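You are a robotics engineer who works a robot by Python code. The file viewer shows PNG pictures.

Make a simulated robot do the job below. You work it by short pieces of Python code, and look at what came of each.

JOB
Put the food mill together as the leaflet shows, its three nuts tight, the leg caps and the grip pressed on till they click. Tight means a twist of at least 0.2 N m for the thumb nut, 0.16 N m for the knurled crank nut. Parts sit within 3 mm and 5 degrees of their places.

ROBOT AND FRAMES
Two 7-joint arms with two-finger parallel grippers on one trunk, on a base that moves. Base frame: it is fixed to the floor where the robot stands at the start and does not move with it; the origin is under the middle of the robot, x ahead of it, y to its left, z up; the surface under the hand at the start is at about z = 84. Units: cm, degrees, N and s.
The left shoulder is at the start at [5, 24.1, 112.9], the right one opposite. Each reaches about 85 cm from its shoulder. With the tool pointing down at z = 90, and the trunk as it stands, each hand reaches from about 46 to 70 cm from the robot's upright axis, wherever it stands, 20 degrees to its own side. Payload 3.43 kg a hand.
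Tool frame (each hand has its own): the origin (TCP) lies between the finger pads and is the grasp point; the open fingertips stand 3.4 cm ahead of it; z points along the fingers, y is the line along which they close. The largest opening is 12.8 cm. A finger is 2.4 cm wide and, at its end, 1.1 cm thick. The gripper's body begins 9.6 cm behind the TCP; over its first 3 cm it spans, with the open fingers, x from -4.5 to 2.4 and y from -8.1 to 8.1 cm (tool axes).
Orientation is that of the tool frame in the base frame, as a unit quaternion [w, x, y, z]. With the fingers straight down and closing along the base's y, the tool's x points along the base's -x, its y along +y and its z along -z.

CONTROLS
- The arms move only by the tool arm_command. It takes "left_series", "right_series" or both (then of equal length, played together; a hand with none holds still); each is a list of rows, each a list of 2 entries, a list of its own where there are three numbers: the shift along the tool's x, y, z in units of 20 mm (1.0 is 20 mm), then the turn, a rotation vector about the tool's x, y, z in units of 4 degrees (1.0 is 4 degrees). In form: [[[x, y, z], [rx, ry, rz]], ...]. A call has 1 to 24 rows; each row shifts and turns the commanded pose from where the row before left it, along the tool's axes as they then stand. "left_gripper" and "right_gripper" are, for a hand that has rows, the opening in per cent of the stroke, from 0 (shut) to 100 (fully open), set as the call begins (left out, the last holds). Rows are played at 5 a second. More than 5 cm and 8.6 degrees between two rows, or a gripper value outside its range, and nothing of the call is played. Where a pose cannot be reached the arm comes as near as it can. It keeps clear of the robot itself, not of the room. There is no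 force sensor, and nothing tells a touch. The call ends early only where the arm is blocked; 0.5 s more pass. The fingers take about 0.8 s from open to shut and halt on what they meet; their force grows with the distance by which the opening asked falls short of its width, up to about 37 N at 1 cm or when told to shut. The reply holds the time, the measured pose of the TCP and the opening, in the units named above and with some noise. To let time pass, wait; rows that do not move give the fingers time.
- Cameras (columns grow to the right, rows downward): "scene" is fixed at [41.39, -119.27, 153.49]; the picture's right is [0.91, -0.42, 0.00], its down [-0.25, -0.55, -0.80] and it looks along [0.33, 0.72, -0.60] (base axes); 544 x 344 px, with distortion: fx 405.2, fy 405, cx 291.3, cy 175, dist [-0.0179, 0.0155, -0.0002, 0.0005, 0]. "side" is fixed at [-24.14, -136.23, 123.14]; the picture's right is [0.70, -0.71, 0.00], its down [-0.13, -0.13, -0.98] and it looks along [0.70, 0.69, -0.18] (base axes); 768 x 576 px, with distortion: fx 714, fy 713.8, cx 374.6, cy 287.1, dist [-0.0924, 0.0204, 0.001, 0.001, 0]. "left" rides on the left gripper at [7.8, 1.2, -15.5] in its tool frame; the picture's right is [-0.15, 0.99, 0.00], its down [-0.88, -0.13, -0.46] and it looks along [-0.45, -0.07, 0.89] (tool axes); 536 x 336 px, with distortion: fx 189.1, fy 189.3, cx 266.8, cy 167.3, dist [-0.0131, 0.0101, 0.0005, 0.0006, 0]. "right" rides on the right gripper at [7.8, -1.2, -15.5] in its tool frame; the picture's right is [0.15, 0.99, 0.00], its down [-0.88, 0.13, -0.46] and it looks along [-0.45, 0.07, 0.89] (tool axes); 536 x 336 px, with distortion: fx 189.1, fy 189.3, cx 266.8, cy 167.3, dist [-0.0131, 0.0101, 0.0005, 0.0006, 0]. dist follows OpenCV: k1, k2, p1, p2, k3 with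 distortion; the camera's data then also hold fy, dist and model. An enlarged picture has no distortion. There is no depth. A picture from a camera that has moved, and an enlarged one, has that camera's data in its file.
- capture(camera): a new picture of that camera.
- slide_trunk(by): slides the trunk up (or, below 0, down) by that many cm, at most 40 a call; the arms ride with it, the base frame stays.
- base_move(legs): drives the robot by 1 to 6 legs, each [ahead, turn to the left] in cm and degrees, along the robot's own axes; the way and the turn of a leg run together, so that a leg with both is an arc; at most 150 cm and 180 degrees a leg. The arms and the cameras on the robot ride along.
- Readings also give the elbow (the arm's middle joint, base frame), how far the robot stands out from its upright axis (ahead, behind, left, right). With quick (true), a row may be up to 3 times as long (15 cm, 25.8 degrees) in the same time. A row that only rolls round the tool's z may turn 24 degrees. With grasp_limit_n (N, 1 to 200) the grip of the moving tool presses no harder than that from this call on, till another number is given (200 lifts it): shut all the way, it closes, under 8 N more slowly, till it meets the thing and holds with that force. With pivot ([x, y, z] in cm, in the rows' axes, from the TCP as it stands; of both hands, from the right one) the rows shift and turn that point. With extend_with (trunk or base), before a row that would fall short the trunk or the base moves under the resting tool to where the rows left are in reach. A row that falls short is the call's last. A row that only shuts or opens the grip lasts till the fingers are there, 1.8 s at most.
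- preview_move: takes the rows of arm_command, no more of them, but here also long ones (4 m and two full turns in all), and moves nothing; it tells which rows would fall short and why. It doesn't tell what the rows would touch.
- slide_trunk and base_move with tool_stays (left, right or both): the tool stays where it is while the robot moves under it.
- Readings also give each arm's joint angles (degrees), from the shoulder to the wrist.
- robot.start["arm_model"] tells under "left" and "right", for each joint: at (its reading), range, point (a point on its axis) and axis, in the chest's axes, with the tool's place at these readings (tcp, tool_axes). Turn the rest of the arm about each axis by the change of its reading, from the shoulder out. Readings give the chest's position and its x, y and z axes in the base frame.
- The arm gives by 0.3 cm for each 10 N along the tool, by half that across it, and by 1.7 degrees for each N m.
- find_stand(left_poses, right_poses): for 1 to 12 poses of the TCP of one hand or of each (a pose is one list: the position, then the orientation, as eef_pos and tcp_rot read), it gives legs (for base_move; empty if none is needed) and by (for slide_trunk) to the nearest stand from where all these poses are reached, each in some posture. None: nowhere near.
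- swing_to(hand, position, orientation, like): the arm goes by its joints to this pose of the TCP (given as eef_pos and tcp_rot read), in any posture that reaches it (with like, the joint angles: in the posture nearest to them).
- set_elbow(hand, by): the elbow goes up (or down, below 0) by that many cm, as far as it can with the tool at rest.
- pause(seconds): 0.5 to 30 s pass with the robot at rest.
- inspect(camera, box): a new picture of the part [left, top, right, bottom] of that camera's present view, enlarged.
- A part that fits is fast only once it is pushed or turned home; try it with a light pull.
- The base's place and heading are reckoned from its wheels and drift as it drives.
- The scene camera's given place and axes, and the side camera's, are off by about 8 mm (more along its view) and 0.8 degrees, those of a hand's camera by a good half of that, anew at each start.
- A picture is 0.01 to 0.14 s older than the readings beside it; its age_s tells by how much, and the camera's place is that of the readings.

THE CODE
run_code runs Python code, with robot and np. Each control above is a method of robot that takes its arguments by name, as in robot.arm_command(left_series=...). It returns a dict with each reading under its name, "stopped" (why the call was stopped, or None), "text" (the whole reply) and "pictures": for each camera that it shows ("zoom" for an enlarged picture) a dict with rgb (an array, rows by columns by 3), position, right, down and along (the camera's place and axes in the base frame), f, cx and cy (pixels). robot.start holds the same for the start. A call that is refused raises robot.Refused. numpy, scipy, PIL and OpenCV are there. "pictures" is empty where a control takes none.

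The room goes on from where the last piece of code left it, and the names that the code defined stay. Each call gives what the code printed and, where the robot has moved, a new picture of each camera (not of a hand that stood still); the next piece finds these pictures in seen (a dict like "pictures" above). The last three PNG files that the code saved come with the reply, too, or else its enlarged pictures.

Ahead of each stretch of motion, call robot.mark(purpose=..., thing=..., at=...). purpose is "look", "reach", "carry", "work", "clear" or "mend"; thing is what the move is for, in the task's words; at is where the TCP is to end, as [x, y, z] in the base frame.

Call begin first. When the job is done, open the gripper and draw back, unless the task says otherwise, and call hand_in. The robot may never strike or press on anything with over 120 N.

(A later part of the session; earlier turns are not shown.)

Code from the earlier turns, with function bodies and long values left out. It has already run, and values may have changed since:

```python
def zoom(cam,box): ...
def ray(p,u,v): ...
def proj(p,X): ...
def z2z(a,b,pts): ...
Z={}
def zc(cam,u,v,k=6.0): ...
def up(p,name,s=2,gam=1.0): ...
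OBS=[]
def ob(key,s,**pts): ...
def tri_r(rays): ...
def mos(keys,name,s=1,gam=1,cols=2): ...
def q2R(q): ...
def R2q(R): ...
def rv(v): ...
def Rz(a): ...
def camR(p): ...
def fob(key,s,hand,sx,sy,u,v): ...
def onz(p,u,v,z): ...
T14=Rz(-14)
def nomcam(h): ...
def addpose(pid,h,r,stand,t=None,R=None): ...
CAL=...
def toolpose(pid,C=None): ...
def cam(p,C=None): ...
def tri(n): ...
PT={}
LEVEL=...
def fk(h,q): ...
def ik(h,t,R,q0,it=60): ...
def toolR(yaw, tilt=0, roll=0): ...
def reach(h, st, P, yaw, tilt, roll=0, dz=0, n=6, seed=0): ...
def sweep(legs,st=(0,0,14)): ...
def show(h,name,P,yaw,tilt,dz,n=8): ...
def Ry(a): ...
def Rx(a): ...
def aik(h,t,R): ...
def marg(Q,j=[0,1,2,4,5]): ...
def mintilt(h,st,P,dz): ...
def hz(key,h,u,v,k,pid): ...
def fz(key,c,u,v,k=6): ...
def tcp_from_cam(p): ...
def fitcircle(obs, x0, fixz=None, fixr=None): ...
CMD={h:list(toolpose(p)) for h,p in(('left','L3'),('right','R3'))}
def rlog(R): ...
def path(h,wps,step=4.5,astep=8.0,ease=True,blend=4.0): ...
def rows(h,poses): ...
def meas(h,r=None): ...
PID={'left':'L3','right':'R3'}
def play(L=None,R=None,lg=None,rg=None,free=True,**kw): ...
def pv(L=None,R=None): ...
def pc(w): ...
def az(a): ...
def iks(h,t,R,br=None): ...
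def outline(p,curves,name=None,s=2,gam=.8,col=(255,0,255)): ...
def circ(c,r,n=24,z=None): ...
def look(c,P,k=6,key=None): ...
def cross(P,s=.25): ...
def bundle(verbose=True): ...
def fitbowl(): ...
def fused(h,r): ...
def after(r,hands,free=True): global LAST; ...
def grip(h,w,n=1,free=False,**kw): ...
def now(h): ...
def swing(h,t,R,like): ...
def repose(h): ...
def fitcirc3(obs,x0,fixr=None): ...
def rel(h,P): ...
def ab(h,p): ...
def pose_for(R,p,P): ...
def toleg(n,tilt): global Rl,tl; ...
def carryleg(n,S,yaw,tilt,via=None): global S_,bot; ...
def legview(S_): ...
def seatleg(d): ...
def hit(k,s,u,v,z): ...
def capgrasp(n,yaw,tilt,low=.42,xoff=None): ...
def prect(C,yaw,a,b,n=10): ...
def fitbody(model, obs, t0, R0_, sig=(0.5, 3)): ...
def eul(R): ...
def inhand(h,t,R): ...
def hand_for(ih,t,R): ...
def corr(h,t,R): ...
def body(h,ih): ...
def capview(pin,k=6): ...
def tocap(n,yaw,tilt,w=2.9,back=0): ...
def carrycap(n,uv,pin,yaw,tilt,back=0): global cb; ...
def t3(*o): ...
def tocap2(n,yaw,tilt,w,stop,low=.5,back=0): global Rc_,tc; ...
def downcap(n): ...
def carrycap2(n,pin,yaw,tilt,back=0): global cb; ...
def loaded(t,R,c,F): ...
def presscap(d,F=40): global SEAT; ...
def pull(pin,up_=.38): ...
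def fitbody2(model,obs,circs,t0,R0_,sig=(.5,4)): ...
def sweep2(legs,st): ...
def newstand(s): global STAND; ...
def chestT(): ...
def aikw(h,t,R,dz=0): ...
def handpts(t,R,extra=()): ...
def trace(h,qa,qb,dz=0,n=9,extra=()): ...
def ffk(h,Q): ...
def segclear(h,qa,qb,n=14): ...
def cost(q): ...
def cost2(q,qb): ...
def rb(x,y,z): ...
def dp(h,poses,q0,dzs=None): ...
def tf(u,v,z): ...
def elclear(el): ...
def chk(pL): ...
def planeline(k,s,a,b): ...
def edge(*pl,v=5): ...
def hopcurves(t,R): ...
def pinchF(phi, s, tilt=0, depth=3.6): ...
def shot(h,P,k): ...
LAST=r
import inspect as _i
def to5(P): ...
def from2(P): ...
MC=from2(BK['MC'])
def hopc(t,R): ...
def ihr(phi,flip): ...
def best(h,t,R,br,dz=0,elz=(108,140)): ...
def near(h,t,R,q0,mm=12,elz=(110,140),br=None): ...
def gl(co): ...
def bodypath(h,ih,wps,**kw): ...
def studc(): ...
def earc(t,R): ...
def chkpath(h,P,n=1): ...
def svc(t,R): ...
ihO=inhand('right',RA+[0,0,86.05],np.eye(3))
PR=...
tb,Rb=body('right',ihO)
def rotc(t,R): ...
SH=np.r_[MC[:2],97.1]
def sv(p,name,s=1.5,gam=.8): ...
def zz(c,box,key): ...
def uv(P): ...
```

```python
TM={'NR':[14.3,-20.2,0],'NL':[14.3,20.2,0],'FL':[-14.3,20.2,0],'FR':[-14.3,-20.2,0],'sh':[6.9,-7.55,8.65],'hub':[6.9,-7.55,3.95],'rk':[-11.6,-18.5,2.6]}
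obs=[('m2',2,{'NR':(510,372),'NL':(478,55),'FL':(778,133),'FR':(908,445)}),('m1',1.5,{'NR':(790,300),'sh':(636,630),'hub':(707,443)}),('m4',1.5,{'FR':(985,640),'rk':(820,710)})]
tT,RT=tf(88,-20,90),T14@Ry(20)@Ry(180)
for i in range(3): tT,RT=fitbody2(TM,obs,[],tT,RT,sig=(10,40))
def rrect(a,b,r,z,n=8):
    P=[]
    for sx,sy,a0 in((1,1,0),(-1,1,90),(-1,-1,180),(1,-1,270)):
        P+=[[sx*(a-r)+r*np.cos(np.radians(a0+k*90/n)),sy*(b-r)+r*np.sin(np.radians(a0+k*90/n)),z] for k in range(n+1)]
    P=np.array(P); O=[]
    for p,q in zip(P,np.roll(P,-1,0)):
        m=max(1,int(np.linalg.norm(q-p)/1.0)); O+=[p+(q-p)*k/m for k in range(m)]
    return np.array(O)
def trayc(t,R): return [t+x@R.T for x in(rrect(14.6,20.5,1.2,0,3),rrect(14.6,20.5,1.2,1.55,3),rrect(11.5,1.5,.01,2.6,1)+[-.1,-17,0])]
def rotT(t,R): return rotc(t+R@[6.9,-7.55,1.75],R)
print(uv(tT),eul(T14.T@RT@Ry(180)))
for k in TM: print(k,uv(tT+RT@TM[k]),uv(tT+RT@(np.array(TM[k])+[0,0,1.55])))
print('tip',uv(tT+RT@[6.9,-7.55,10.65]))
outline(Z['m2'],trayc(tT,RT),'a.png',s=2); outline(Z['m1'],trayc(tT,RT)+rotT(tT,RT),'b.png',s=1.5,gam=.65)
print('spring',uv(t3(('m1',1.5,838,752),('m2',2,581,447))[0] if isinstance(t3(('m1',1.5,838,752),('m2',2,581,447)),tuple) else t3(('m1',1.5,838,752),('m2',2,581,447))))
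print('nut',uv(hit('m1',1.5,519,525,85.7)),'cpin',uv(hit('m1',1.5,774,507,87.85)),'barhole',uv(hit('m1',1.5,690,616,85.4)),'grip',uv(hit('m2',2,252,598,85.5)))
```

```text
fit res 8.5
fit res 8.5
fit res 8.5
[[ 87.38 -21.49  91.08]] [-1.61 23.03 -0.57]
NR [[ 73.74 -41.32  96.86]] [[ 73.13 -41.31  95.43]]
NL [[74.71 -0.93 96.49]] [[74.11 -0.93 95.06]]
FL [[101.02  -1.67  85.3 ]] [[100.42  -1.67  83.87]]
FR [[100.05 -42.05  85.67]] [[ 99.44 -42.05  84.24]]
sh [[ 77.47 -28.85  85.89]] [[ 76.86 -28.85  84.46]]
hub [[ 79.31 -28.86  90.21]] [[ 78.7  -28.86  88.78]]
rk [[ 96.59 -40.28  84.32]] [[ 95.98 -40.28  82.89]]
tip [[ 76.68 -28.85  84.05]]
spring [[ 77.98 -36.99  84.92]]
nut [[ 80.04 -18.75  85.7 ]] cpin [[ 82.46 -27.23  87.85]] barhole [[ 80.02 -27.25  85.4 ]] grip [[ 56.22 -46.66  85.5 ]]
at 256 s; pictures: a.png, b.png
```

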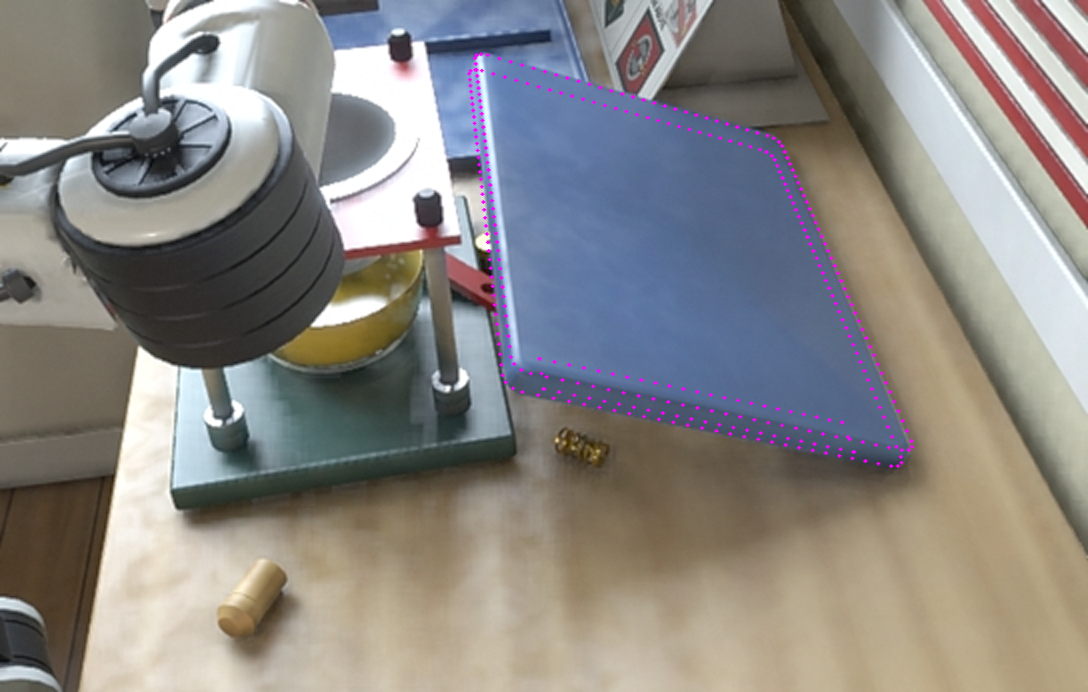

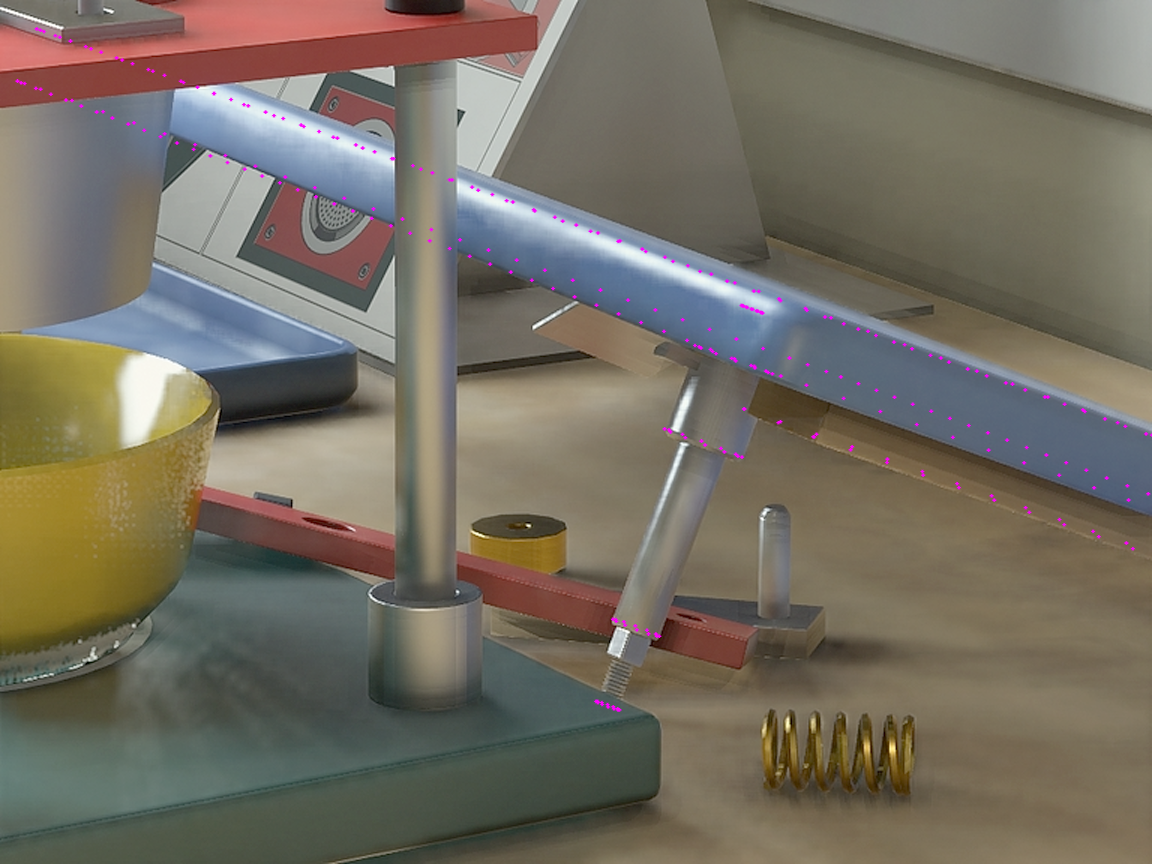

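```python
TAB=84.25
TP=np.vstack([rrect(14.6,20.5,1.2,0,3),rrect(14.6,20.5,1.2,1.6,3),rrect(11.5,1.5,.01,2.6,1)+[-.1,-17,0]])
def traypose(th,uh,vc,yaw=0,dz=0):
    """th: 0 upside down, 90 on edge, 180 upright; uh: u of the edge that rests on the table"""
    R=T14@Rz(yaw)@Ry(th)@Ry(180); h=R@[-14.6,0,.8]
    t=tf(uh,vc,0)-h; t[2]=TAB+dz-(TP@R.T)[:,2].min(); return t,R
print(uv(tT+RT@[-14.6,0,.8]),traypose(23,100.5,-21.85,-1.6)[0],tT)
def g1(beta,x0,flip):
    z=np.array([-np.cos(np.radians(beta)),np.sin(np.radians(beta)),0]); y=np.array([0,0,1. if flip else -1.]); R=np.c_[np.cross(y,z),y,z]
    t=np.array([x0,-17,1.3])-.8*z; return (-R.T@t,R.T)
def g2(x0,tilt,flip):
    R=toolR(0,tilt)@(Rz(180) if flip else np.eye(3)); t=np.array([x0,-18,.45+1.2*np.sin(np.radians(tilt))])-3.4*R[:,2]; return (-R.T@t,R.T)
def g3(beta,flip):
    z=np.array([-np.sin(np.radians(beta)),-np.cos(np.radians(beta)),0]); y=np.array([0,0,1. if flip else -1.]); R=np.c_[np.cross(y,z),y,z]
    t=np.array([12.0,20.3,.8])+0*z; return (-R.T@t,R.T)
keys=[(23,100.5,-21.85),(42,100.5,-21.85),(45,100,-60),(70,85,-60),(90,72,-60)]
for beta in(25,40):
  for flip in(0,1):
    print('g1',beta,flip)
    for k in keys:
        t,R=hand_for(g1(beta,8,flip),*traypose(*k)); print('  ',k,uv(t)[0],'cam',uv(t+R@[7.8,0,-15.5])[0].round(),best('right',t,R,-1,elz=(100,140))[:2],best('right',t,R,1,elz=(100,140))[:2])
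for flip in(0,1):
    print('g2',flip)
    for th in(90,135,180):
        t,R=hand_for(g2(2,12,flip),*traypose(th,72,-60)); print('  ',th,uv(t)[0],best('right',t,R,-1,elz=(95,140)),best('right',t,R,1,elz=(95,140))[:2])
for flip in(0,1):
  for beta in(10,30):
    t,R=hand_for(g3(beta,flip),*traypose(90,72,-60)); print('g3',flip,beta,uv(t)[0],'cam',uv(t+R@[7.8,0,-15.5])[0].round(),best('left',t,R,1),best('left',t,R,-1)[:2])
```

```text
[[100.5  -21.87  84.63]] [ 79.59 -41.98  91.43] [ 79.59 -41.99  91.08]
g1 25 0
   (23, 100.5, -21.85) [ 78.83 -39.19  93.64] cam [ 63. -39. 100.] (74, [12, 63, -40, 123, -10, -41, 174]) (8, [97, 64, -139, 123, 155, 53, 41])
   (42, 100.5, -21.85) [ 82.83 -39.19 100.08] cam [ 70. -39. 112.] (68, [62, 71, -69, 117, 44, -47, 157]) (29, [51, 69, -56, 117, -135, 50, -27])
   (45, 100, -60) [ 83.15 -77.34 100.96] cam [ 71. -77. 113.] (45, [-17, 65, 43, 76, 96, -70, 66]) (45, [-17, 65, 43, 76, -84, 70, -114])
   (70, 85, -60) [ 76.55 -77.34 106.27] cam [ 71. -77. 123.] (32, [137, 33, 115, 72, -121, -81, 15]) (32, [137, 33, 115, 72, 59, 81, -165])
   (90, 72, -60) [ 71.5  -77.34 107.58] cam [ 72. -77. 125.] (23, [136, 34, 115, 65, -138, -92, 30]) (26, [141, 36, 121, 65, 34, 88, -146])
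g1 25 1
   (23, 100.5, -21.85) [ 78.83 -39.19  93.64] cam [ 69. -53.  98.] (74, [12, 63, -40, 123, -10, -41, -6]) (8, [97, 64, -139, 123, 155, 53, -139])
   (42, 100.5, -21.85) [ 82.83 -39.19 100.08] cam [ 75. -53. 107.] (68, [62, 71, -69, 117, 44, -47, -23]) (29, [51, 69, -56, 117, -135, 50, 153])
   (45, 100, -60) [ 83.15 -77.34 100.96] cam [ 76. -91. 109.] (45, [-17, 65, 43, 76, 96, -70, -114]) (45, [-17, 65, 43, 76, -84, 70, 66])
   (70, 85, -60) [ 76.55 -77.34 106.27] cam [ 73. -91. 116.] (32, [137, 33, 115, 72, -121, -81, -165]) (32, [137, 33, 115, 72, 59, 81, 15])
   (90, 72, -60) [ 71.5  -77.34 107.58] cam [ 72. -91. 118.] (23, [136, 34, 115, 65, -138, -92, -150]) (26, [141, 36, 121, 65, 34, 88, 34])
g1 40 0
   (23, 100.5, -21.85) [ 78.94 -39.36  93.6 ] cam [ 63. -43. 100.] (76, [11, 71, -40, 116, -19, -14, -171]) (34, [71, 76, -109, 116, 130, 25, 52])
   (42, 100.5, -21.85) [ 82.91 -39.36 100.01] cam [ 70. -43. 111.] (79, [28, 68, -31, 111, 70, -36, 122]) (55, [58, 76, -69, 111, -109, 24, -50])
   (45, 100, -60) [ 83.23 -77.51 100.88] cam [ 71. -82. 113.] (38, [-6, 76, 20, 53, 126, -76, 45]) (44, [-18, 82, 18, 53, -39, 71, -140])
   (70, 85, -60) [ 76.59 -77.51 106.17] cam [ 71. -82. 122.] (21, [138, 49, 126, 55, -130, -92, 22]) (21, [138, 49, 126, 55, 50, 92, -158])
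   (90, 72, -60) [ 71.5  -77.51 107.46] cam [ 72. -82. 124.] (13, [143, 51, 131, 50, -151, -101, 40]) (14, [143, 51, 131, 50, 29, 101, -140])
g1 40 1
   (23, 100.5, -21.85) [ 78.94 -39.36  93.6 ] cam [ 73. -55.  96.] (76, [11, 71, -40, 116, -19, -14, 9]) (34, [71, 76, -109, 116, 130, 25, -128])
   (42, 100.5, -21.85) [ 82.91 -39.36 100.01] cam [ 78. -55. 105.] (79, [28, 68, -31, 111, 70, -36, -58]) (55, [58, 76, -69, 111, -109, 24, 130])
   (45, 100, -60) [ 83.23 -77.51 100.88] cam [ 78. -93. 106.] (38, [-6, 76, 20, 53, 126, -76, -135]) (44, [-18, 82, 18, 53, -39, 71, 40])
   (70, 85, -60) [ 76.59 -77.51 106.17] cam [ 74. -93. 113.] (21, [138, 49, 126, 55, -130, -92, -158]) (21, [138, 49, 126, 55, 50, 92, 22])
   (90, 72, -60) [ 71.5  -77.51 107.46] cam [ 72. -93. 114.] (13, [143, 51, 131, 50, -151, -101, -140]) (14, [143, 51, 131, 50, 29, 101, 40])
g2 0
   90 [ 68.77 -78.   100.14] (15, [37, 2, 113, 109, 68, -100, -84], array([ 37., -59.,  95.])) (27, [-39, 13, 53, 109, -26, 25, 66])
   135 [ 80.96 -78.    98.33] (50, [-13, 38, 50, 106, 50, -65, -10], array([ 17., -78.,  97.])) (38, [-25, 46, 49, 106, -126, 55, 179])
   180 [ 87.89 -78.    88.28] (49, [77, 68, -89, 46, 96, -66, -4], array([ 34., -85., 117.])) (49, [77, 68, -89, 46, -84, 66, 176])
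g2 1
   90 [ 68.77 -78.   100.14] (15, [37, 2, 113, 109, 68, -100, 96], array([ 37., -59.,  95.])) (27, [-39, 13, 53, 109, -26, 25, -114])
   135 [ 80.96 -78.    98.33] (50, [-13, 38, 50, 106, 50, -65, 170], array([ 17., -78.,  97.])) (38, [-25, 46, 49, 106, -126, 55, -1])
   180 [ 87.89 -78.    88.28] (49, [77, 68, -89, 46, 96, -66, 176], array([ 34., -85., 117.])) (49, [77, 68, -89, 46, -84, 66, -4])
g3 0 10 [ 72.   -39.7  110.85] cam [ 72. -23. 106.] (19, [83, -4, -89, 53, -17, 53, 94], array([ 46., -11., 117.])) (18, [77, -5, -76, 53, 145, -56, -78])
g3 0 30 [ 72.   -39.7  110.85] cam [ 72. -22. 112.] (15, [92, -8, -88, 51, -38, 58, 115], array([ 46., -13., 121.])) (15, [92, -8, -88, 51, 142, -58, -65])
g3 1 10 [ 72.   -39.7  110.85] cam [ 72. -26. 121.] (19, [83, -4, -89, 53, -17, 53, -86], array([ 46., -11., 117.])) (18, [77, -5, -76, 53, 145, -56, 102])
g3 1 30 [ 72.   -39.7  110.85] cam [ 72. -30. 125.] (15, [92, -8, -88, 51, -38, 58, -65], array([ 46., -13., 121.])) (15, [92, -8, -88, 51, 142, -58, 115])
at 256 s; pictures: none, as the robot has not moved
```

```python
def fam(h,t,R,br,ez=(105,112,120,128)):
    Q,el=aikw(h,t,R); ok=(Q[:,2]<10)&(Q[:,1]<88)&(np.sign(Q[:,5])==br)&(Q[:,1]>-20)
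    o=[]
    for z in ez:
        i=np.where(ok,np.abs(el[:,2]-z),99).argmin()
        if ok[i] and abs(el[i,2]-z)<2: o.append('z%d m%d %s'%(z,marg(Q[i:i+1])[0],Q[i].round().astype(int).tolist()))
    return ' | '.join(o)
keys=[(23,100.5,-21.85),(42,100.5,-21.85),(45,98,-45),(45,98,-60),(70,82,-60),(90,70,-60)]
for k in keys:
    t,R=hand_for(g1(22,8,1),*traypose(*k)); print(k,fam('right',t,R,-1))
print()
for th in(90,110,135,160,180):
    for tilt in(12,-15):
        t,R=hand_for(g2(2,tilt,0),*traypose(th,70,-60)); print(th,tilt,fam('right',t,R,-1,(98,105,112,120)))
print(LAST['right_joint angles'],LAST['left_joint angles'])
```

```text
(23, 100.5, -21.85) z105 m68 [15, 62, -42, 124, -11, -47, -6] | z112 m58 [54, 70, -89, 124, -17, -51, 17] | z120 m10 [95, 63, -136, 124, -21, -57, 38] | z128 m-19 [114, 40, -167, 124, -21, -67, 66]
(42, 100.5, -21.85) z105 m49 [29, 55, -26, 118, 40, -66, -40] | z112 m60 [52, 67, -57, 118, 42, -54, -24] | z120 m49 [87, 70, -98, 118, 41, -46, -12] | z128 m5 [124, 62, -142, 118, 35, -35, 10]
(45, 98, -45) 
(45, 98, -60) 
(70, 82, -60) 
(90, 70, -60) 

90 12 
90 -15 
110 12 
110 -15 
135 12 
135 -15 
160 12 
160 -15 z112 m18 [54, 60, -23, 47, 54, -96, -8] | z120 m35 [90, 69, -98, 47, 96, -79, -4]
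180 12 z105 m22 [36, 50, 9, 55, 36, -93, -13] | z112 m37 [43, 68, -34, 55, 71, -78, -2] | z120 m27 [95, 72, -119, 55, 106, -60, -2]
Traceback (most recent call last):
  File "code137", line 14, in <module>
    t,R=hand_for(g2(2,tilt,0),*traypose(th,70,-60)); print(th,tilt,fam('right',t,R,-1,(98,105,112,120)))
                                                                   ~~~^^^^^^^^^^^^^^^^^^^^^^^^^^^^^^^^^
  File "code137", line 5, in fam
    i=np.where(ok,np.abs(el[:,2]-z),99).argmin()
ValueError: attempt to get argmin of an empty sequence
at 256 s; pictures: none, as the robot has not moved
```

```python
print({k:v for k,v in LAST.items() if k not in('pictures','text')})
def aikh(h,t,R,hd,dz=0,dxy=(0,0)):
    c=np.array(LAST['chest position'],float)+[dxy[0],dxy[1],dz]; A=Rz(hd); Q,el=aik(h,A.T@(np.array(t)-c),A.T@R); return Q,el@A.T+c
def fam(h,t,R,br,hd,ez=(105,112,120,128),dz=0):
    Q,el=aikh(h,t,R,hd,dz)
    if not len(Q): return 'far'
    ok=(Q[:,2]<30)&(Q[:,1]<88)&(np.sign(Q[:,5])==br)&(Q[:,1]>-20)
    o=[]
    for z in ez:
        i=np.where(ok,np.abs(el[:,2]-z),99).argmin()
        if ok[i] and abs(el[i,2]-z)<2: o.append('z%d m%d %s'%(z,marg(Q[i:i+1])[0],Q[i].round().astype(int).tolist()))
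    return ' | '.join(o)
for hd in(-14,-24):
    print('heading',hd)
    for k in [(23,100.5,-21.85),(42,100.5,-21.85),(45,98,-58),(70,82,-58),(90,70,-58)]:
        t,R=hand_for(g1(22,8,1),*traypose(*k)); print(k,fam('right',t,R,-1,hd))
    for th in(90,135,180):
        t,R=hand_for(g2(0,12,0),*traypose(th,68,-58)); print(th,fam('right',t,R,-1,hd,(98,105,112,120)))
    t,R=hand_for(g3(25,1),*traypose(90,68,-58)); print('left',fam('left',t,R,1,hd))
```

```text
{'stopped': None, 'time': 255.7, 'left_eef_pos': [54.9, -19.12, 112.36], 'left_tcp_rot': [0.069, 0.121, 0.99, -0.007], 'left_gripper_width': 3.18, 'left_joint angles': [109.0, 33.9, -85.0, 103.5, -77.2, 96.4, -127.7], 'left_elbow': [38.91, 7.82, 129.24], 'right_eef_pos': [54.11, -36.99, 106.73], 'right_tcp_rot': [0.15, -0.621, 0.761, 0.118], 'right_gripper_width': 0.0, 'right_joint angles': [96.6, 40.8, -81.6, 114.7, 99.0, -77.5, 1.6], 'right_elbow': [45.15, -74.37, 123.37], "right joints allow a turn about the tool's z of": [170.0, -170.0], 'trunk travel left (down, up)': [-37.1, 3.0], 'robot x, y, heading': [12.17, -33.93, 5.1], 'stands out': [47.6, 28.0, 45.7, 49.1], 'chest position': [11.94, -34.28, 120.26], 'chest axes': [[0.9963, 0.0863, -0.0001], [-0.0863, 0.9963, 0.0], [0.0001, 0.0, 1.0]]}
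heading -14
(23, 100.5, -21.85) z105 m65 [50, 42, -76, 109, -4, -42, -10] | z112 m44 [72, 43, -102, 109, -10, -44, 14] | z120 m20 [91, 36, -127, 109, -14, -48, 37] | z128 m-5 [108, 18, -153, 109, -16, -54, 67]
(42, 100.5, -21.85) z105 m52 [54, 32, -51, 99, 41, -63, -46] | z112 m61 [70, 39, -74, 99, 46, -52, -33] | z120 m47 [90, 39, -99, 99, 49, -40, -19] | z128 m18 [111, 32, -128, 99, 44, -26, 6]
(45, 98, -58) z105 m39 [36, 49, -2, 76, 74, -76, -106] | z112 m57 [47, 66, -36, 76, 97, -57, -105] | z120 m42 [87, 73, -93, 76, 121, -42, -112] | z128 m-7 [127, 62, -155, 76, 165, -31, -137]
(70, 82, -58) z112 m13 [56, 58, -19, 74, 82, -102, -89] | z120 m31 [85, 71, -70, 74, 105, -84, -91] | z128 m8 [132, 66, -139, 74, 132, -68, -99]
(90, 70, -58) z112 m-19 [65, 40, -1, 62, 52, -134, -92] | z120 m5 [85, 61, -61, 62, 99, -109, -85] | z128 m22 [121, 61, -124, 62, 128, -93, -92]
90 z98 m4 [-34, 33, 21, 110, -159, -19, -162] | z105 m25 [-41, 52, 11, 110, -114, -34, 163] | z112 m21 [-44, 72, -1, 110, -94, -54, 156] | z120 m-24 [106, 79, -172, 110, -75, -82, 159]
135 z98 m55 [3, 42, 14, 108, 43, -59, 2] | z105 m64 [-1, 62, 3, 108, 46, -45, 21] | z112 m65 [0, 74, -7, 108, 44, -36, 34] | z120 m49 [78, 86, -97, 108, 34, -26, 59]
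180 z105 m20 [54, 21, 8, 49, 10, -95, -19] | z112 m37 [67, 44, -60, 49, 68, -78, 1] | z120 m28 [93, 44, -119, 49, 109, -59, 2]
left z105 m42 [58, 20, -43, 95, -86, 68, -34] | z112 m51 [70, 29, -62, 95, -71, 54, -38] | z120 m56 [90, 33, -90, 95, -44, 38, -51] | z128 m34 [107, 31, -112, 95, -11, 31, -75]
heading -24
(23, 100.5, -21.85) z105 m52 [57, 30, -82, 99, 1, -38, -13] | z112 m43 [74, 29, -104, 99, -6, -38, 12] | z120 m18 [93, 21, -128, 99, -13, -42, 42] | z128 m-4 [107, 4, -151, 99, -17, -48, 73]
(42, 100.5, -21.85) z105 m39 [58, 17, -54, 88, 41, -61, -54] | z112 m46 [74, 24, -78, 88, 51, -48, -40] | z120 m47 [89, 24, -99, 88, 56, -37, -27] | z128 m23 [106, 18, -123, 88, 56, -22, -7]
(45, 98, -58) z105 m34 [51, 31, -6, 64, 61, -81, -113] | z112 m55 [63, 49, -48, 64, 94, -60, -108] | z120 m34 [92, 54, -101, 64, 129, -42, -117] | z128 m-15 [114, 44, -148, 64, -179, -34, -144]
(70, 82, -58) z112 m8 [66, 37, -19, 62, 66, -107, -96] | z120 m31 [89, 52, -75, 62, 105, -84, -94] | z128 m27 [113, 50, -120, 62, 133, -70, -102]
(90, 70, -58) z120 m2 [86, 40, -54, 46, 87, -113, -91] | z128 m20 [111, 41, -117, 46, 132, -94, -97]
90 z98 m30 [-18, 44, -1, 105, -134, -19, 175] | z105 m55 [-11, 63, -22, 105, -101, -37, 156] | z112 m61 [20, 75, -64, 105, -88, -53, 154] | z120 m-11 [96, 63, -159, 105, -69, -81, 160]
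135 z98 m57 [22, 39, -7, 100, 41, -58, 3] | z105 m70 [30, 57, -30, 100, 45, -45, 21] | z112 m78 [46, 65, -53, 100, 45, -36, 34] | z120 m32 [94, 68, -114, 100, 34, -24, 64]
180 z112 m32 [72, 10, 4, 19, 3, -80, -21] | z120 m-32 [91, 11, -179, 19, -176, -61, -22]
left z105 m50 [52, 34, -38, 106, -85, 65, -28] | z112 m66 [68, 45, -60, 106, -71, 49, -32] | z120 m58 [90, 49, -89, 106, -51, 35, -44] | z128 m29 [112, 45, -118, 106, -15, 26, -71]
at 256 s; pictures: none, as the robot has not moved
```

```python
t_,R_=CMD['right']; tgt=t_-R_[:,2]*6+[-1,-9,4]
robot.mark(purpose='mend',thing='tray',at=[float(x) for x in tgt])
r=play(R=path('right',[(t_-R_[:,2]*6,R_,3),(tgt,R_)],blend=2),rg=pc(5.6))
sv(zz('scene',[140,100,380,300],'m7'),'a.png',2)
sv(zz('right',[0,0,536,336],'m8'),'b.png',2,.7)
sv(zz('side',[190,240,400,410],'m9'),'c.png',1.5,.7)
```

```text
right t=257 at [ 52.53 -48.11 116.33] err [-0.16  0.11 -0.03] [ 0.2  -0.33  0.09] w 5.63 q [106, 58, -73, 114, 116, -92, -10] el [ 39 -81 126] chest 119.87
at 257 s; pictures: scene, right, side, a.png, b.png, c.png
```

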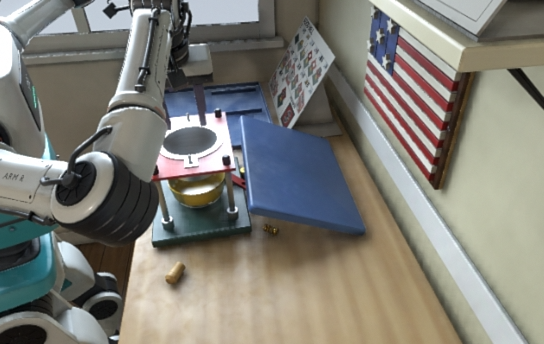

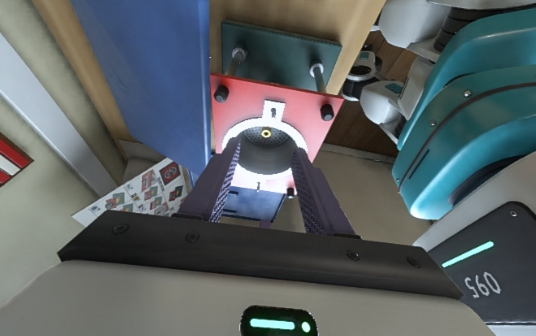

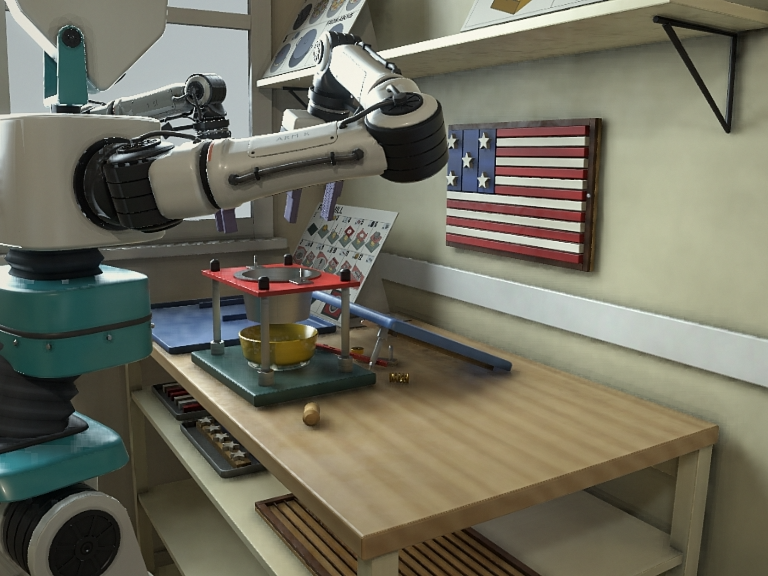

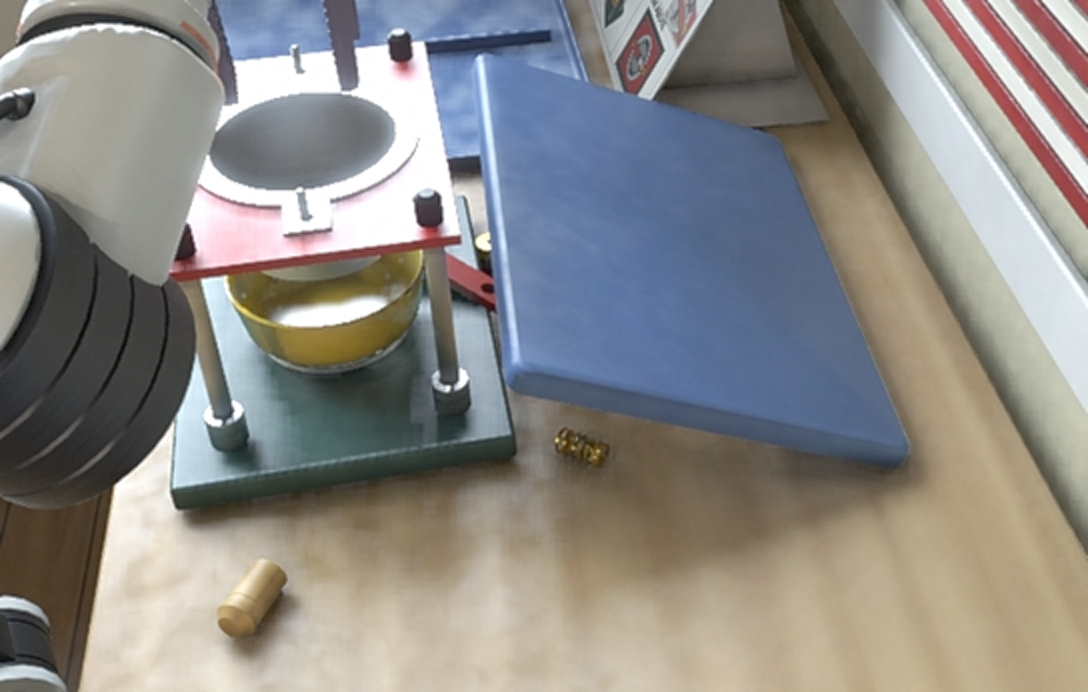

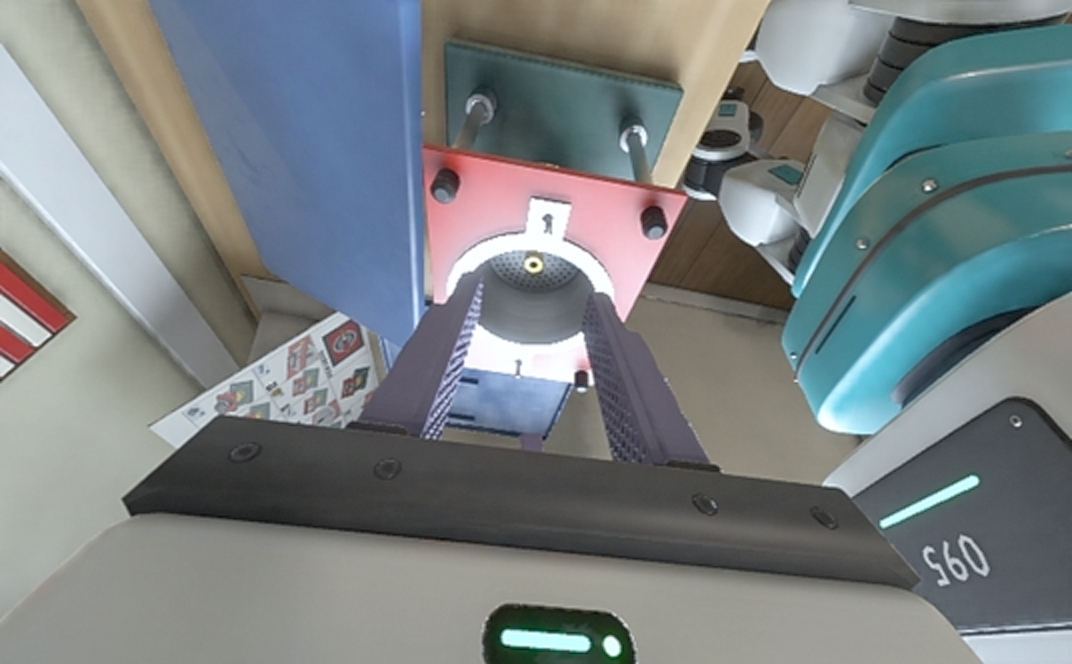

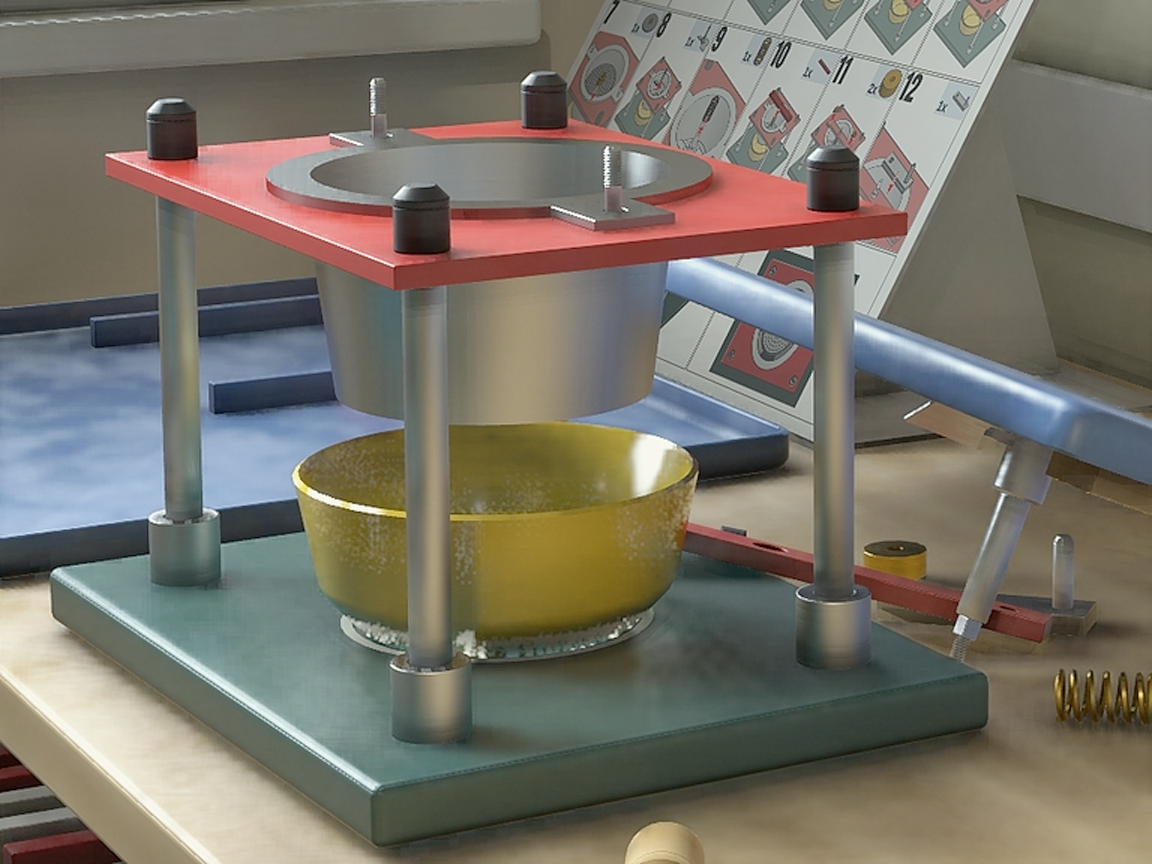

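```python
ob('m9',1.5,cNL=(171,101),cFL=(543,74),cNR=(421,187),cFR=(833,149),sL=(377,79),sR=(612,147))
ob('m7',2,cFL=(399,34),cFR=(428,194),sL=(294,47),sR=(301,190))
ob('m8',2,cFR=(442,190),cNR=(656,229),cNL=(581,389),svh2=(534,264))
ob('ro5',2,svh2=(600,270)); ob('ro6',2,svh2=(533,255))
LEVEL.append(['cNL','cFL','cNR','cFR']); LEVEL.append(['sL','sR'])
bundle(); print({k:uv(PT[k])[0] for k in('cNL','cFL','cNR','cFR','sL','sR','svh2')})
robot.mark(purpose='mend',thing='tray',at=[44.5,-62.3,116.3])
r=robot.base_move(legs=[[0,-22]]); LAST=r; print(r['text'][:300]); print(r['robot x, y, heading'],r['chest position'],r['stopped'])
```

```text
it 2 rms 0.56 big [(('grip', 'ro1'), array([-2.7,  4.3]))]
scene [ 1.47 -0.5   0.02] [-0.23 -0.16  0.04] | side [ 1.42 -0.28  0.81] [ 0.02 -0.02 -0.5 ] | left [ 0.13 -0.04  0.43] [ 0.09 -0.28 -0.14] | right [-0.   -0.21  0.14] [-0.43  0.22 -0.55] | fing [1.17 0.1  3.4 ]
p_L122 [ 0.02 -0.02  0.02] [-0.03 -0.02  0.02] | p_R125 [-0.02  0.05  0.03] [0.02 0.01 0.01] | p_R124 [-0.01  0.01  0.  ] [0. 0. 0.] | 
{'cNL': array([ 53.71, -11.31, 104.32]), 'cFL': array([ 68.66, -11.1 , 104.32]), 'cNR': array([ 54.42, -33.17, 104.32]), 'cFR': array([ 69.57, -32.68, 104.32]), 'sL': array([ 61.16, -12.74, 104.81]), 'sR': array([ 61.89, -31.46, 104.8 ]), 'svh2': array([ 61.78, -22.09,  97.04])}
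time: 259.0
left_eef_pos: [57.5, -36.42, 112.16]
left_tcp_rot: [0.066, 0.31, 0.948, -0.021]
left_gripper_width: 3.18
left_joint angles: [109.3, 33.7, -84.8, 103.0, -76.8, 96.8, -127.9]
left_elbow: [52.71, -5.54, 129.12]
right_eef_pos: [44.22, -62.43, 116.21]
right_tcp_rot: [0.171, -0.461, 0.866, 0.0
[11.8, -34.06, -17.3] [12.03, -34.24, 119.87] None
at 259 s; pictures: scene, right, left, side
```

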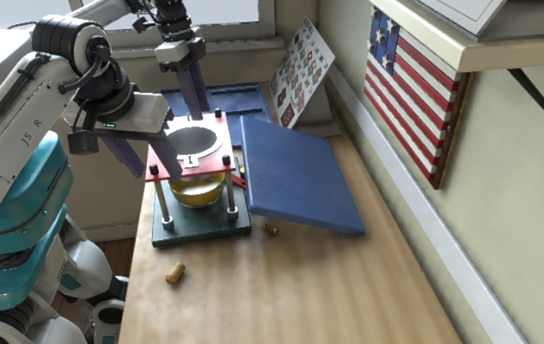

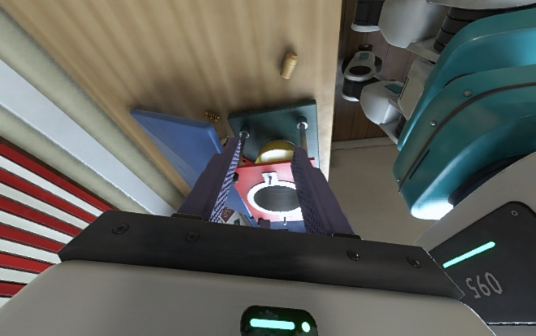

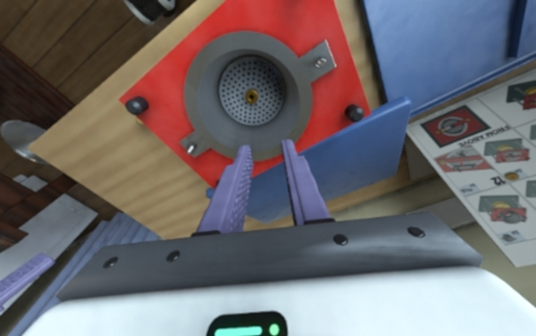

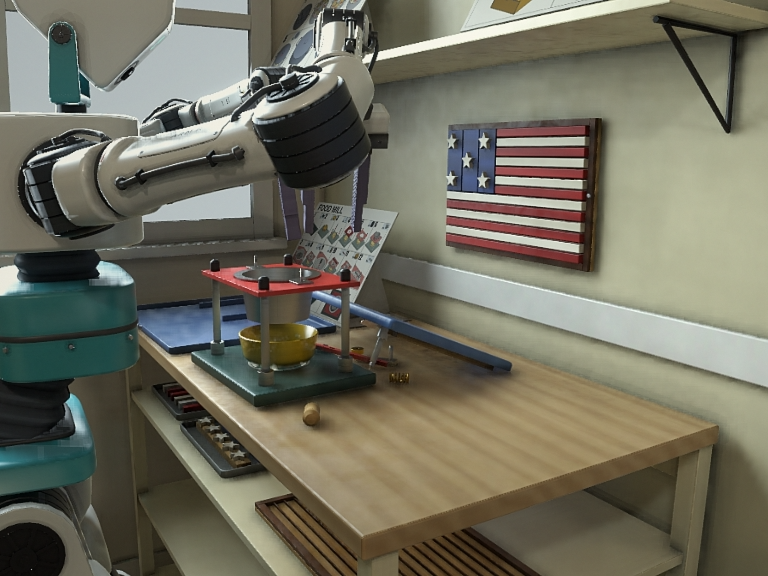

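```python
OBS[:]=[o for o in OBS if (o[0],o[1])!=('grip','ro1')]
WSTAND=6; CAL['st5']=np.zeros(3); newstand(6)
MP=['cNL','cFL','cNR','cFR','sL','sR','svh2']
outline(look('left',np.r_[MC[:2],102],1.9,'n1'),[np.array([PT[k] for k in MP])],'a.png',s=2,gam=.7)
outline(look('right',np.r_[MC[:2],95],3,'n2'),[np.array([PT[k] for k in MP])],'b.png',s=2,gam=.7)
sv(zz('left',[0,0,536,336],'n3'),'c.png',2,.8)
```

```text
at 259 s; pictures: a.png, b.png, c.png
```

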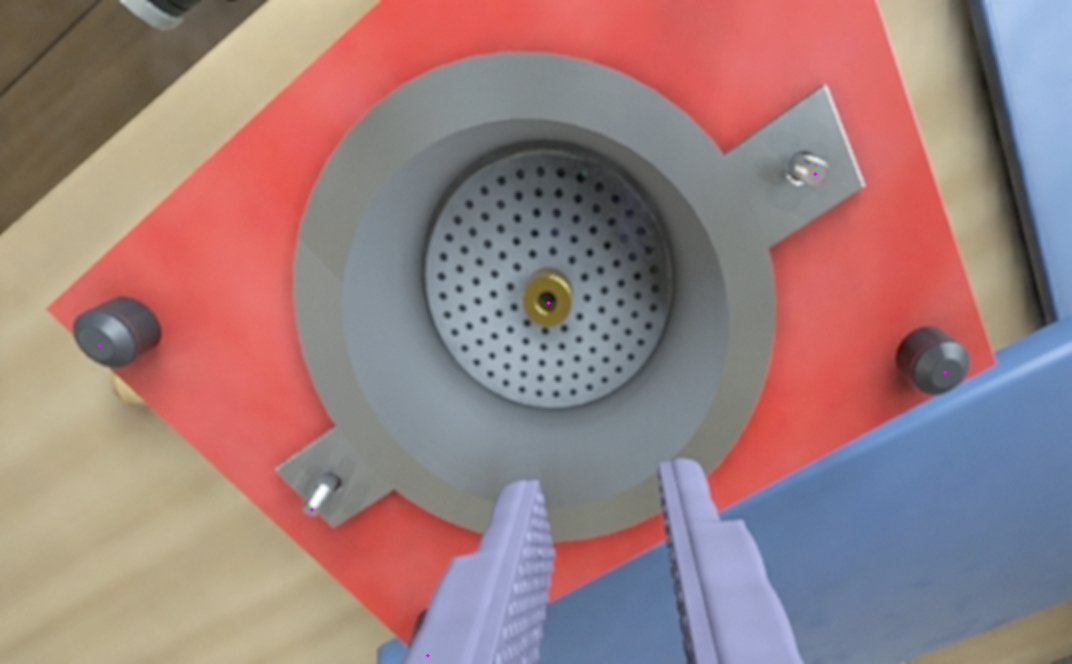

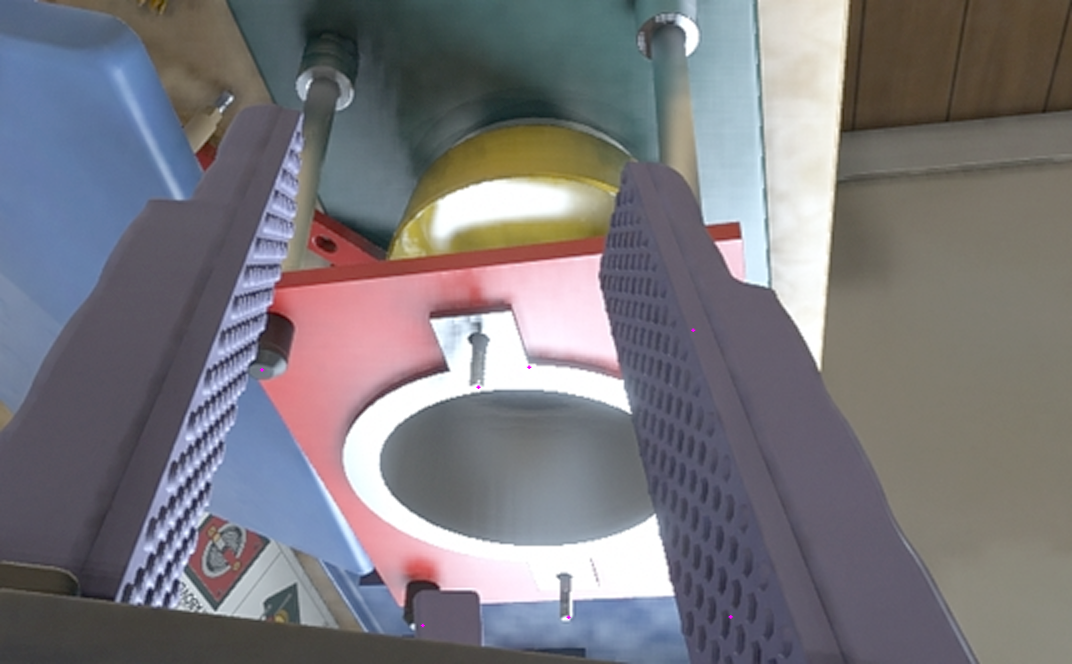

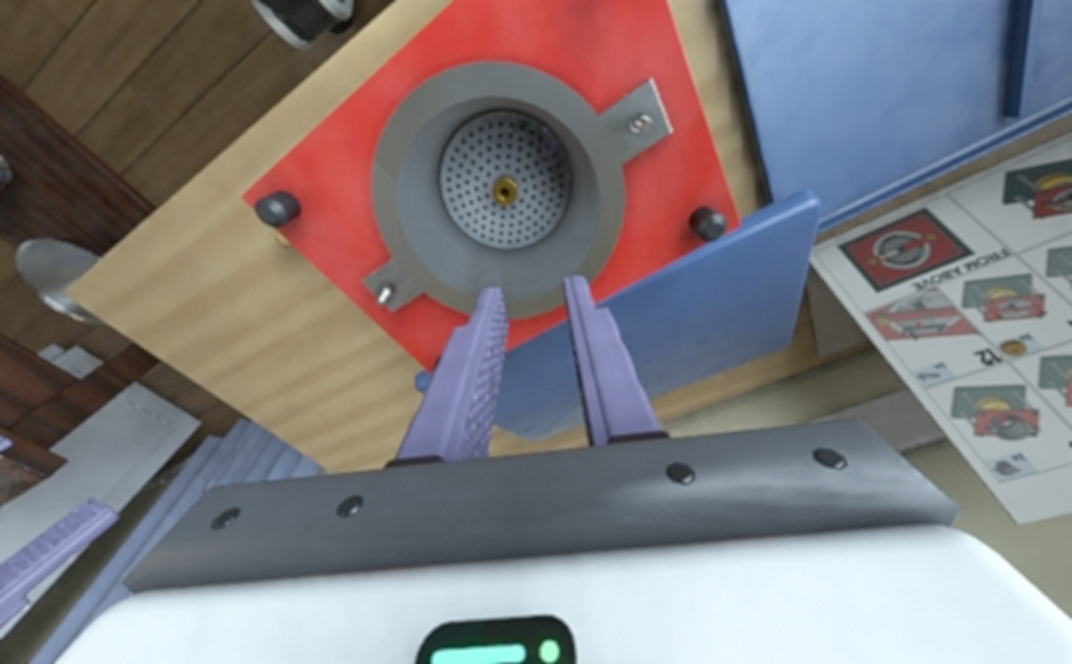

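```python
ob('n1',2,sL=(814,172),sR=(312,511),svh2=(547,299),cNR=(101,341),cFL=(943,372))
ob('n2',2,sR=(477,386),sL=(566,619),cFR=(262,371))
bundle(); print(CAL['st5'],{k:uv(PT[k])[0] for k in MP})
obs=[('m2',2,{'NR':(510,372),'NL':(478,55),'FL':(778,133),'FR':(908,445)}),('m1',1.5,{'NR':(790,300),'sh':(636,630),'hub':(707,443)}),('m4',1.5,{'FR':(985,640),'rk':(820,710)}),('n3',2,{'NL':(815,197)})]
tT,RT=fitbody2(TM,obs,[],tT,RT,sig=(10,40)); print(uv(tT),eul(T14.T@RT@Ry(180)))
ih1=g1(24,8,1); tg,Rg=hand_for(ih1,tT,RT); pre=tg-Rg[:,2]*11.5
print(uv(tg),uv(pre),uv(handpts(tg,Rg)))
t_,R_=CMD['right']
PR=path('right',[(pre-Rg[:,2]*3+[0,0,3],R_@rv(.8*rlog(R_.T@Rg))),(pre,Rg,3)])
chkpath('right',PR,2); pv(R=PR)
```

```text
it 2 rms 0.51 big []
scene [ 1.02 -0.42 -0.03] [-0.22  0.07  0.22] | side [ 0.76 -0.27  0.77] [ 0.02  0.26 -0.45] | left [ 0.13 -0.05  0.44] [ 0.08 -0.29 -0.12] | right [-0.02 -0.21  0.17] [-0.43  0.25 -0.56] | fing [1.17 0.09 3.41]
p_R124 [-0.03  0.01  0.01] [0.01 0.02 0.  ] | p_L126 [ 0.   -0.01  0.01] [ 0.01 -0.02 -0.08] | p_R127 [-0.02  0.01 -0.  ] [-0.04  0.04  0.04] | 
[ 0.18  0.37 -0.01] {'cNL': array([ 53.75, -11.23, 104.31]), 'cFL': array([ 68.67, -11.16, 104.31]), 'cNR': array([ 54.36, -33.03, 104.3 ]), 'cFR': array([ 69.5 , -32.64, 104.31]), 'sL': array([ 61.16, -12.74, 104.81]), 'sR': array([ 61.86, -31.46, 104.8 ]), 'svh2': array([ 61.7 , -22.05,  97.04])}
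fit res 9.3
[[ 87.29 -21.73  91.08]] [-1.82 23.04 -0.59]
[[ 78.27 -38.79  93.47]] [[ 68.48 -43.16  97.62]] [[ 71.69 -38.3  105.07]
 [ 67.95 -39.97 106.66]
 [ 65.35 -38.26  90.16]
 [ 61.61 -39.93  91.75]
 [ 74.1  -44.68 104.03]
 [ 70.35 -46.35 105.62]
 [ 67.76 -44.64  89.12]
 [ 64.01 -46.32  90.71]
 [ 83.68 -36.41  99.32]
 [ 77.81 -36.38  85.52]
 [ 84.52 -38.63  98.96]
 [ 78.65 -38.6   85.16]
 [ 68.31 -54.59  97.67]]
[ 44.9 -62.2 115.2] low 111.0 ([105, 58, -73, 118, 111, -89, -10], array([ 19., -88., 125.]))
[ 47.4 -61.2 111.1] low 105.3 ([102, 61, -78, 128, 94, -76, -11], array([ 18., -89., 124.]))
[ 49.9 -60.2 107.1] low 99.9 ([88, 61, -77, 137, 68, -69, -10], array([ 18., -89., 120.]))
[ 52.4 -59.3 103. ] low 95.0 ([72, 60, -78, 140, 37, -63, -8], array([ 18., -88., 115.]))
[ 55.3 -58.6  98.6] low 90.3 ([56, 57, -81, 135, 3, -53, -7], array([ 17., -87., 110.]))
[ 56.  -58.4  97.6] low 89.3 ([53, 56, -82, 132, -5, -50, -5], array([ 17., -87., 109.]))
10 rows: every row is in reach
at 259 s; pictures: scene, side
```

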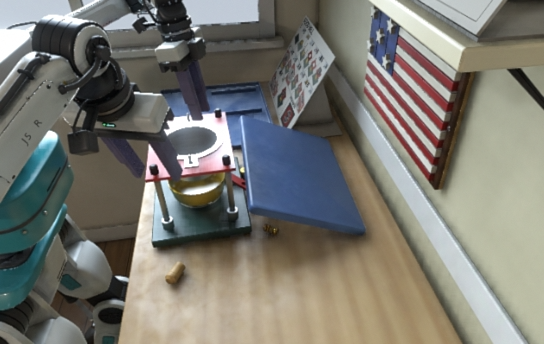

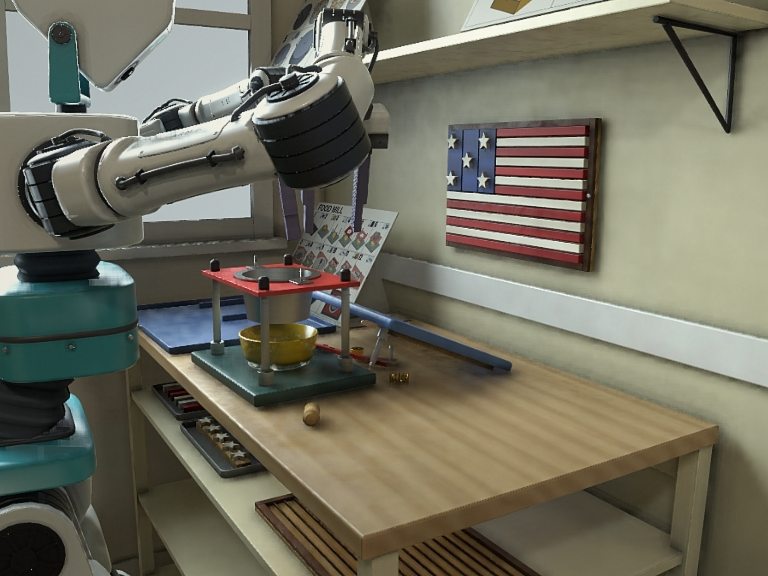

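```python
robot.mark(purpose='mend',thing='tray',at=[float(x) for x in pre])
r=play(R=PR)
outline(zz('right',[0,0,536,336],'t1'),trayc(tT,RT),'a.png',s=2,gam=.7)
outline(look('right',tf(82,-22,86),3,'t2'),trayc(tT,RT)+rotT(tT,RT),'b.png',s=2,gam=.6)
```

```text
right t=261 at [ 56.01 -58.47  97.58] err [ 0.01 -0.02 -0.04] [ 0.   -0.13  0.15] w 5.63 q [64, 56, -93, 132, -7, -51, 3] el [ 18 -87 111] chest 119.78
at 261 s; pictures: scene, right, side, a.png, b.png
```

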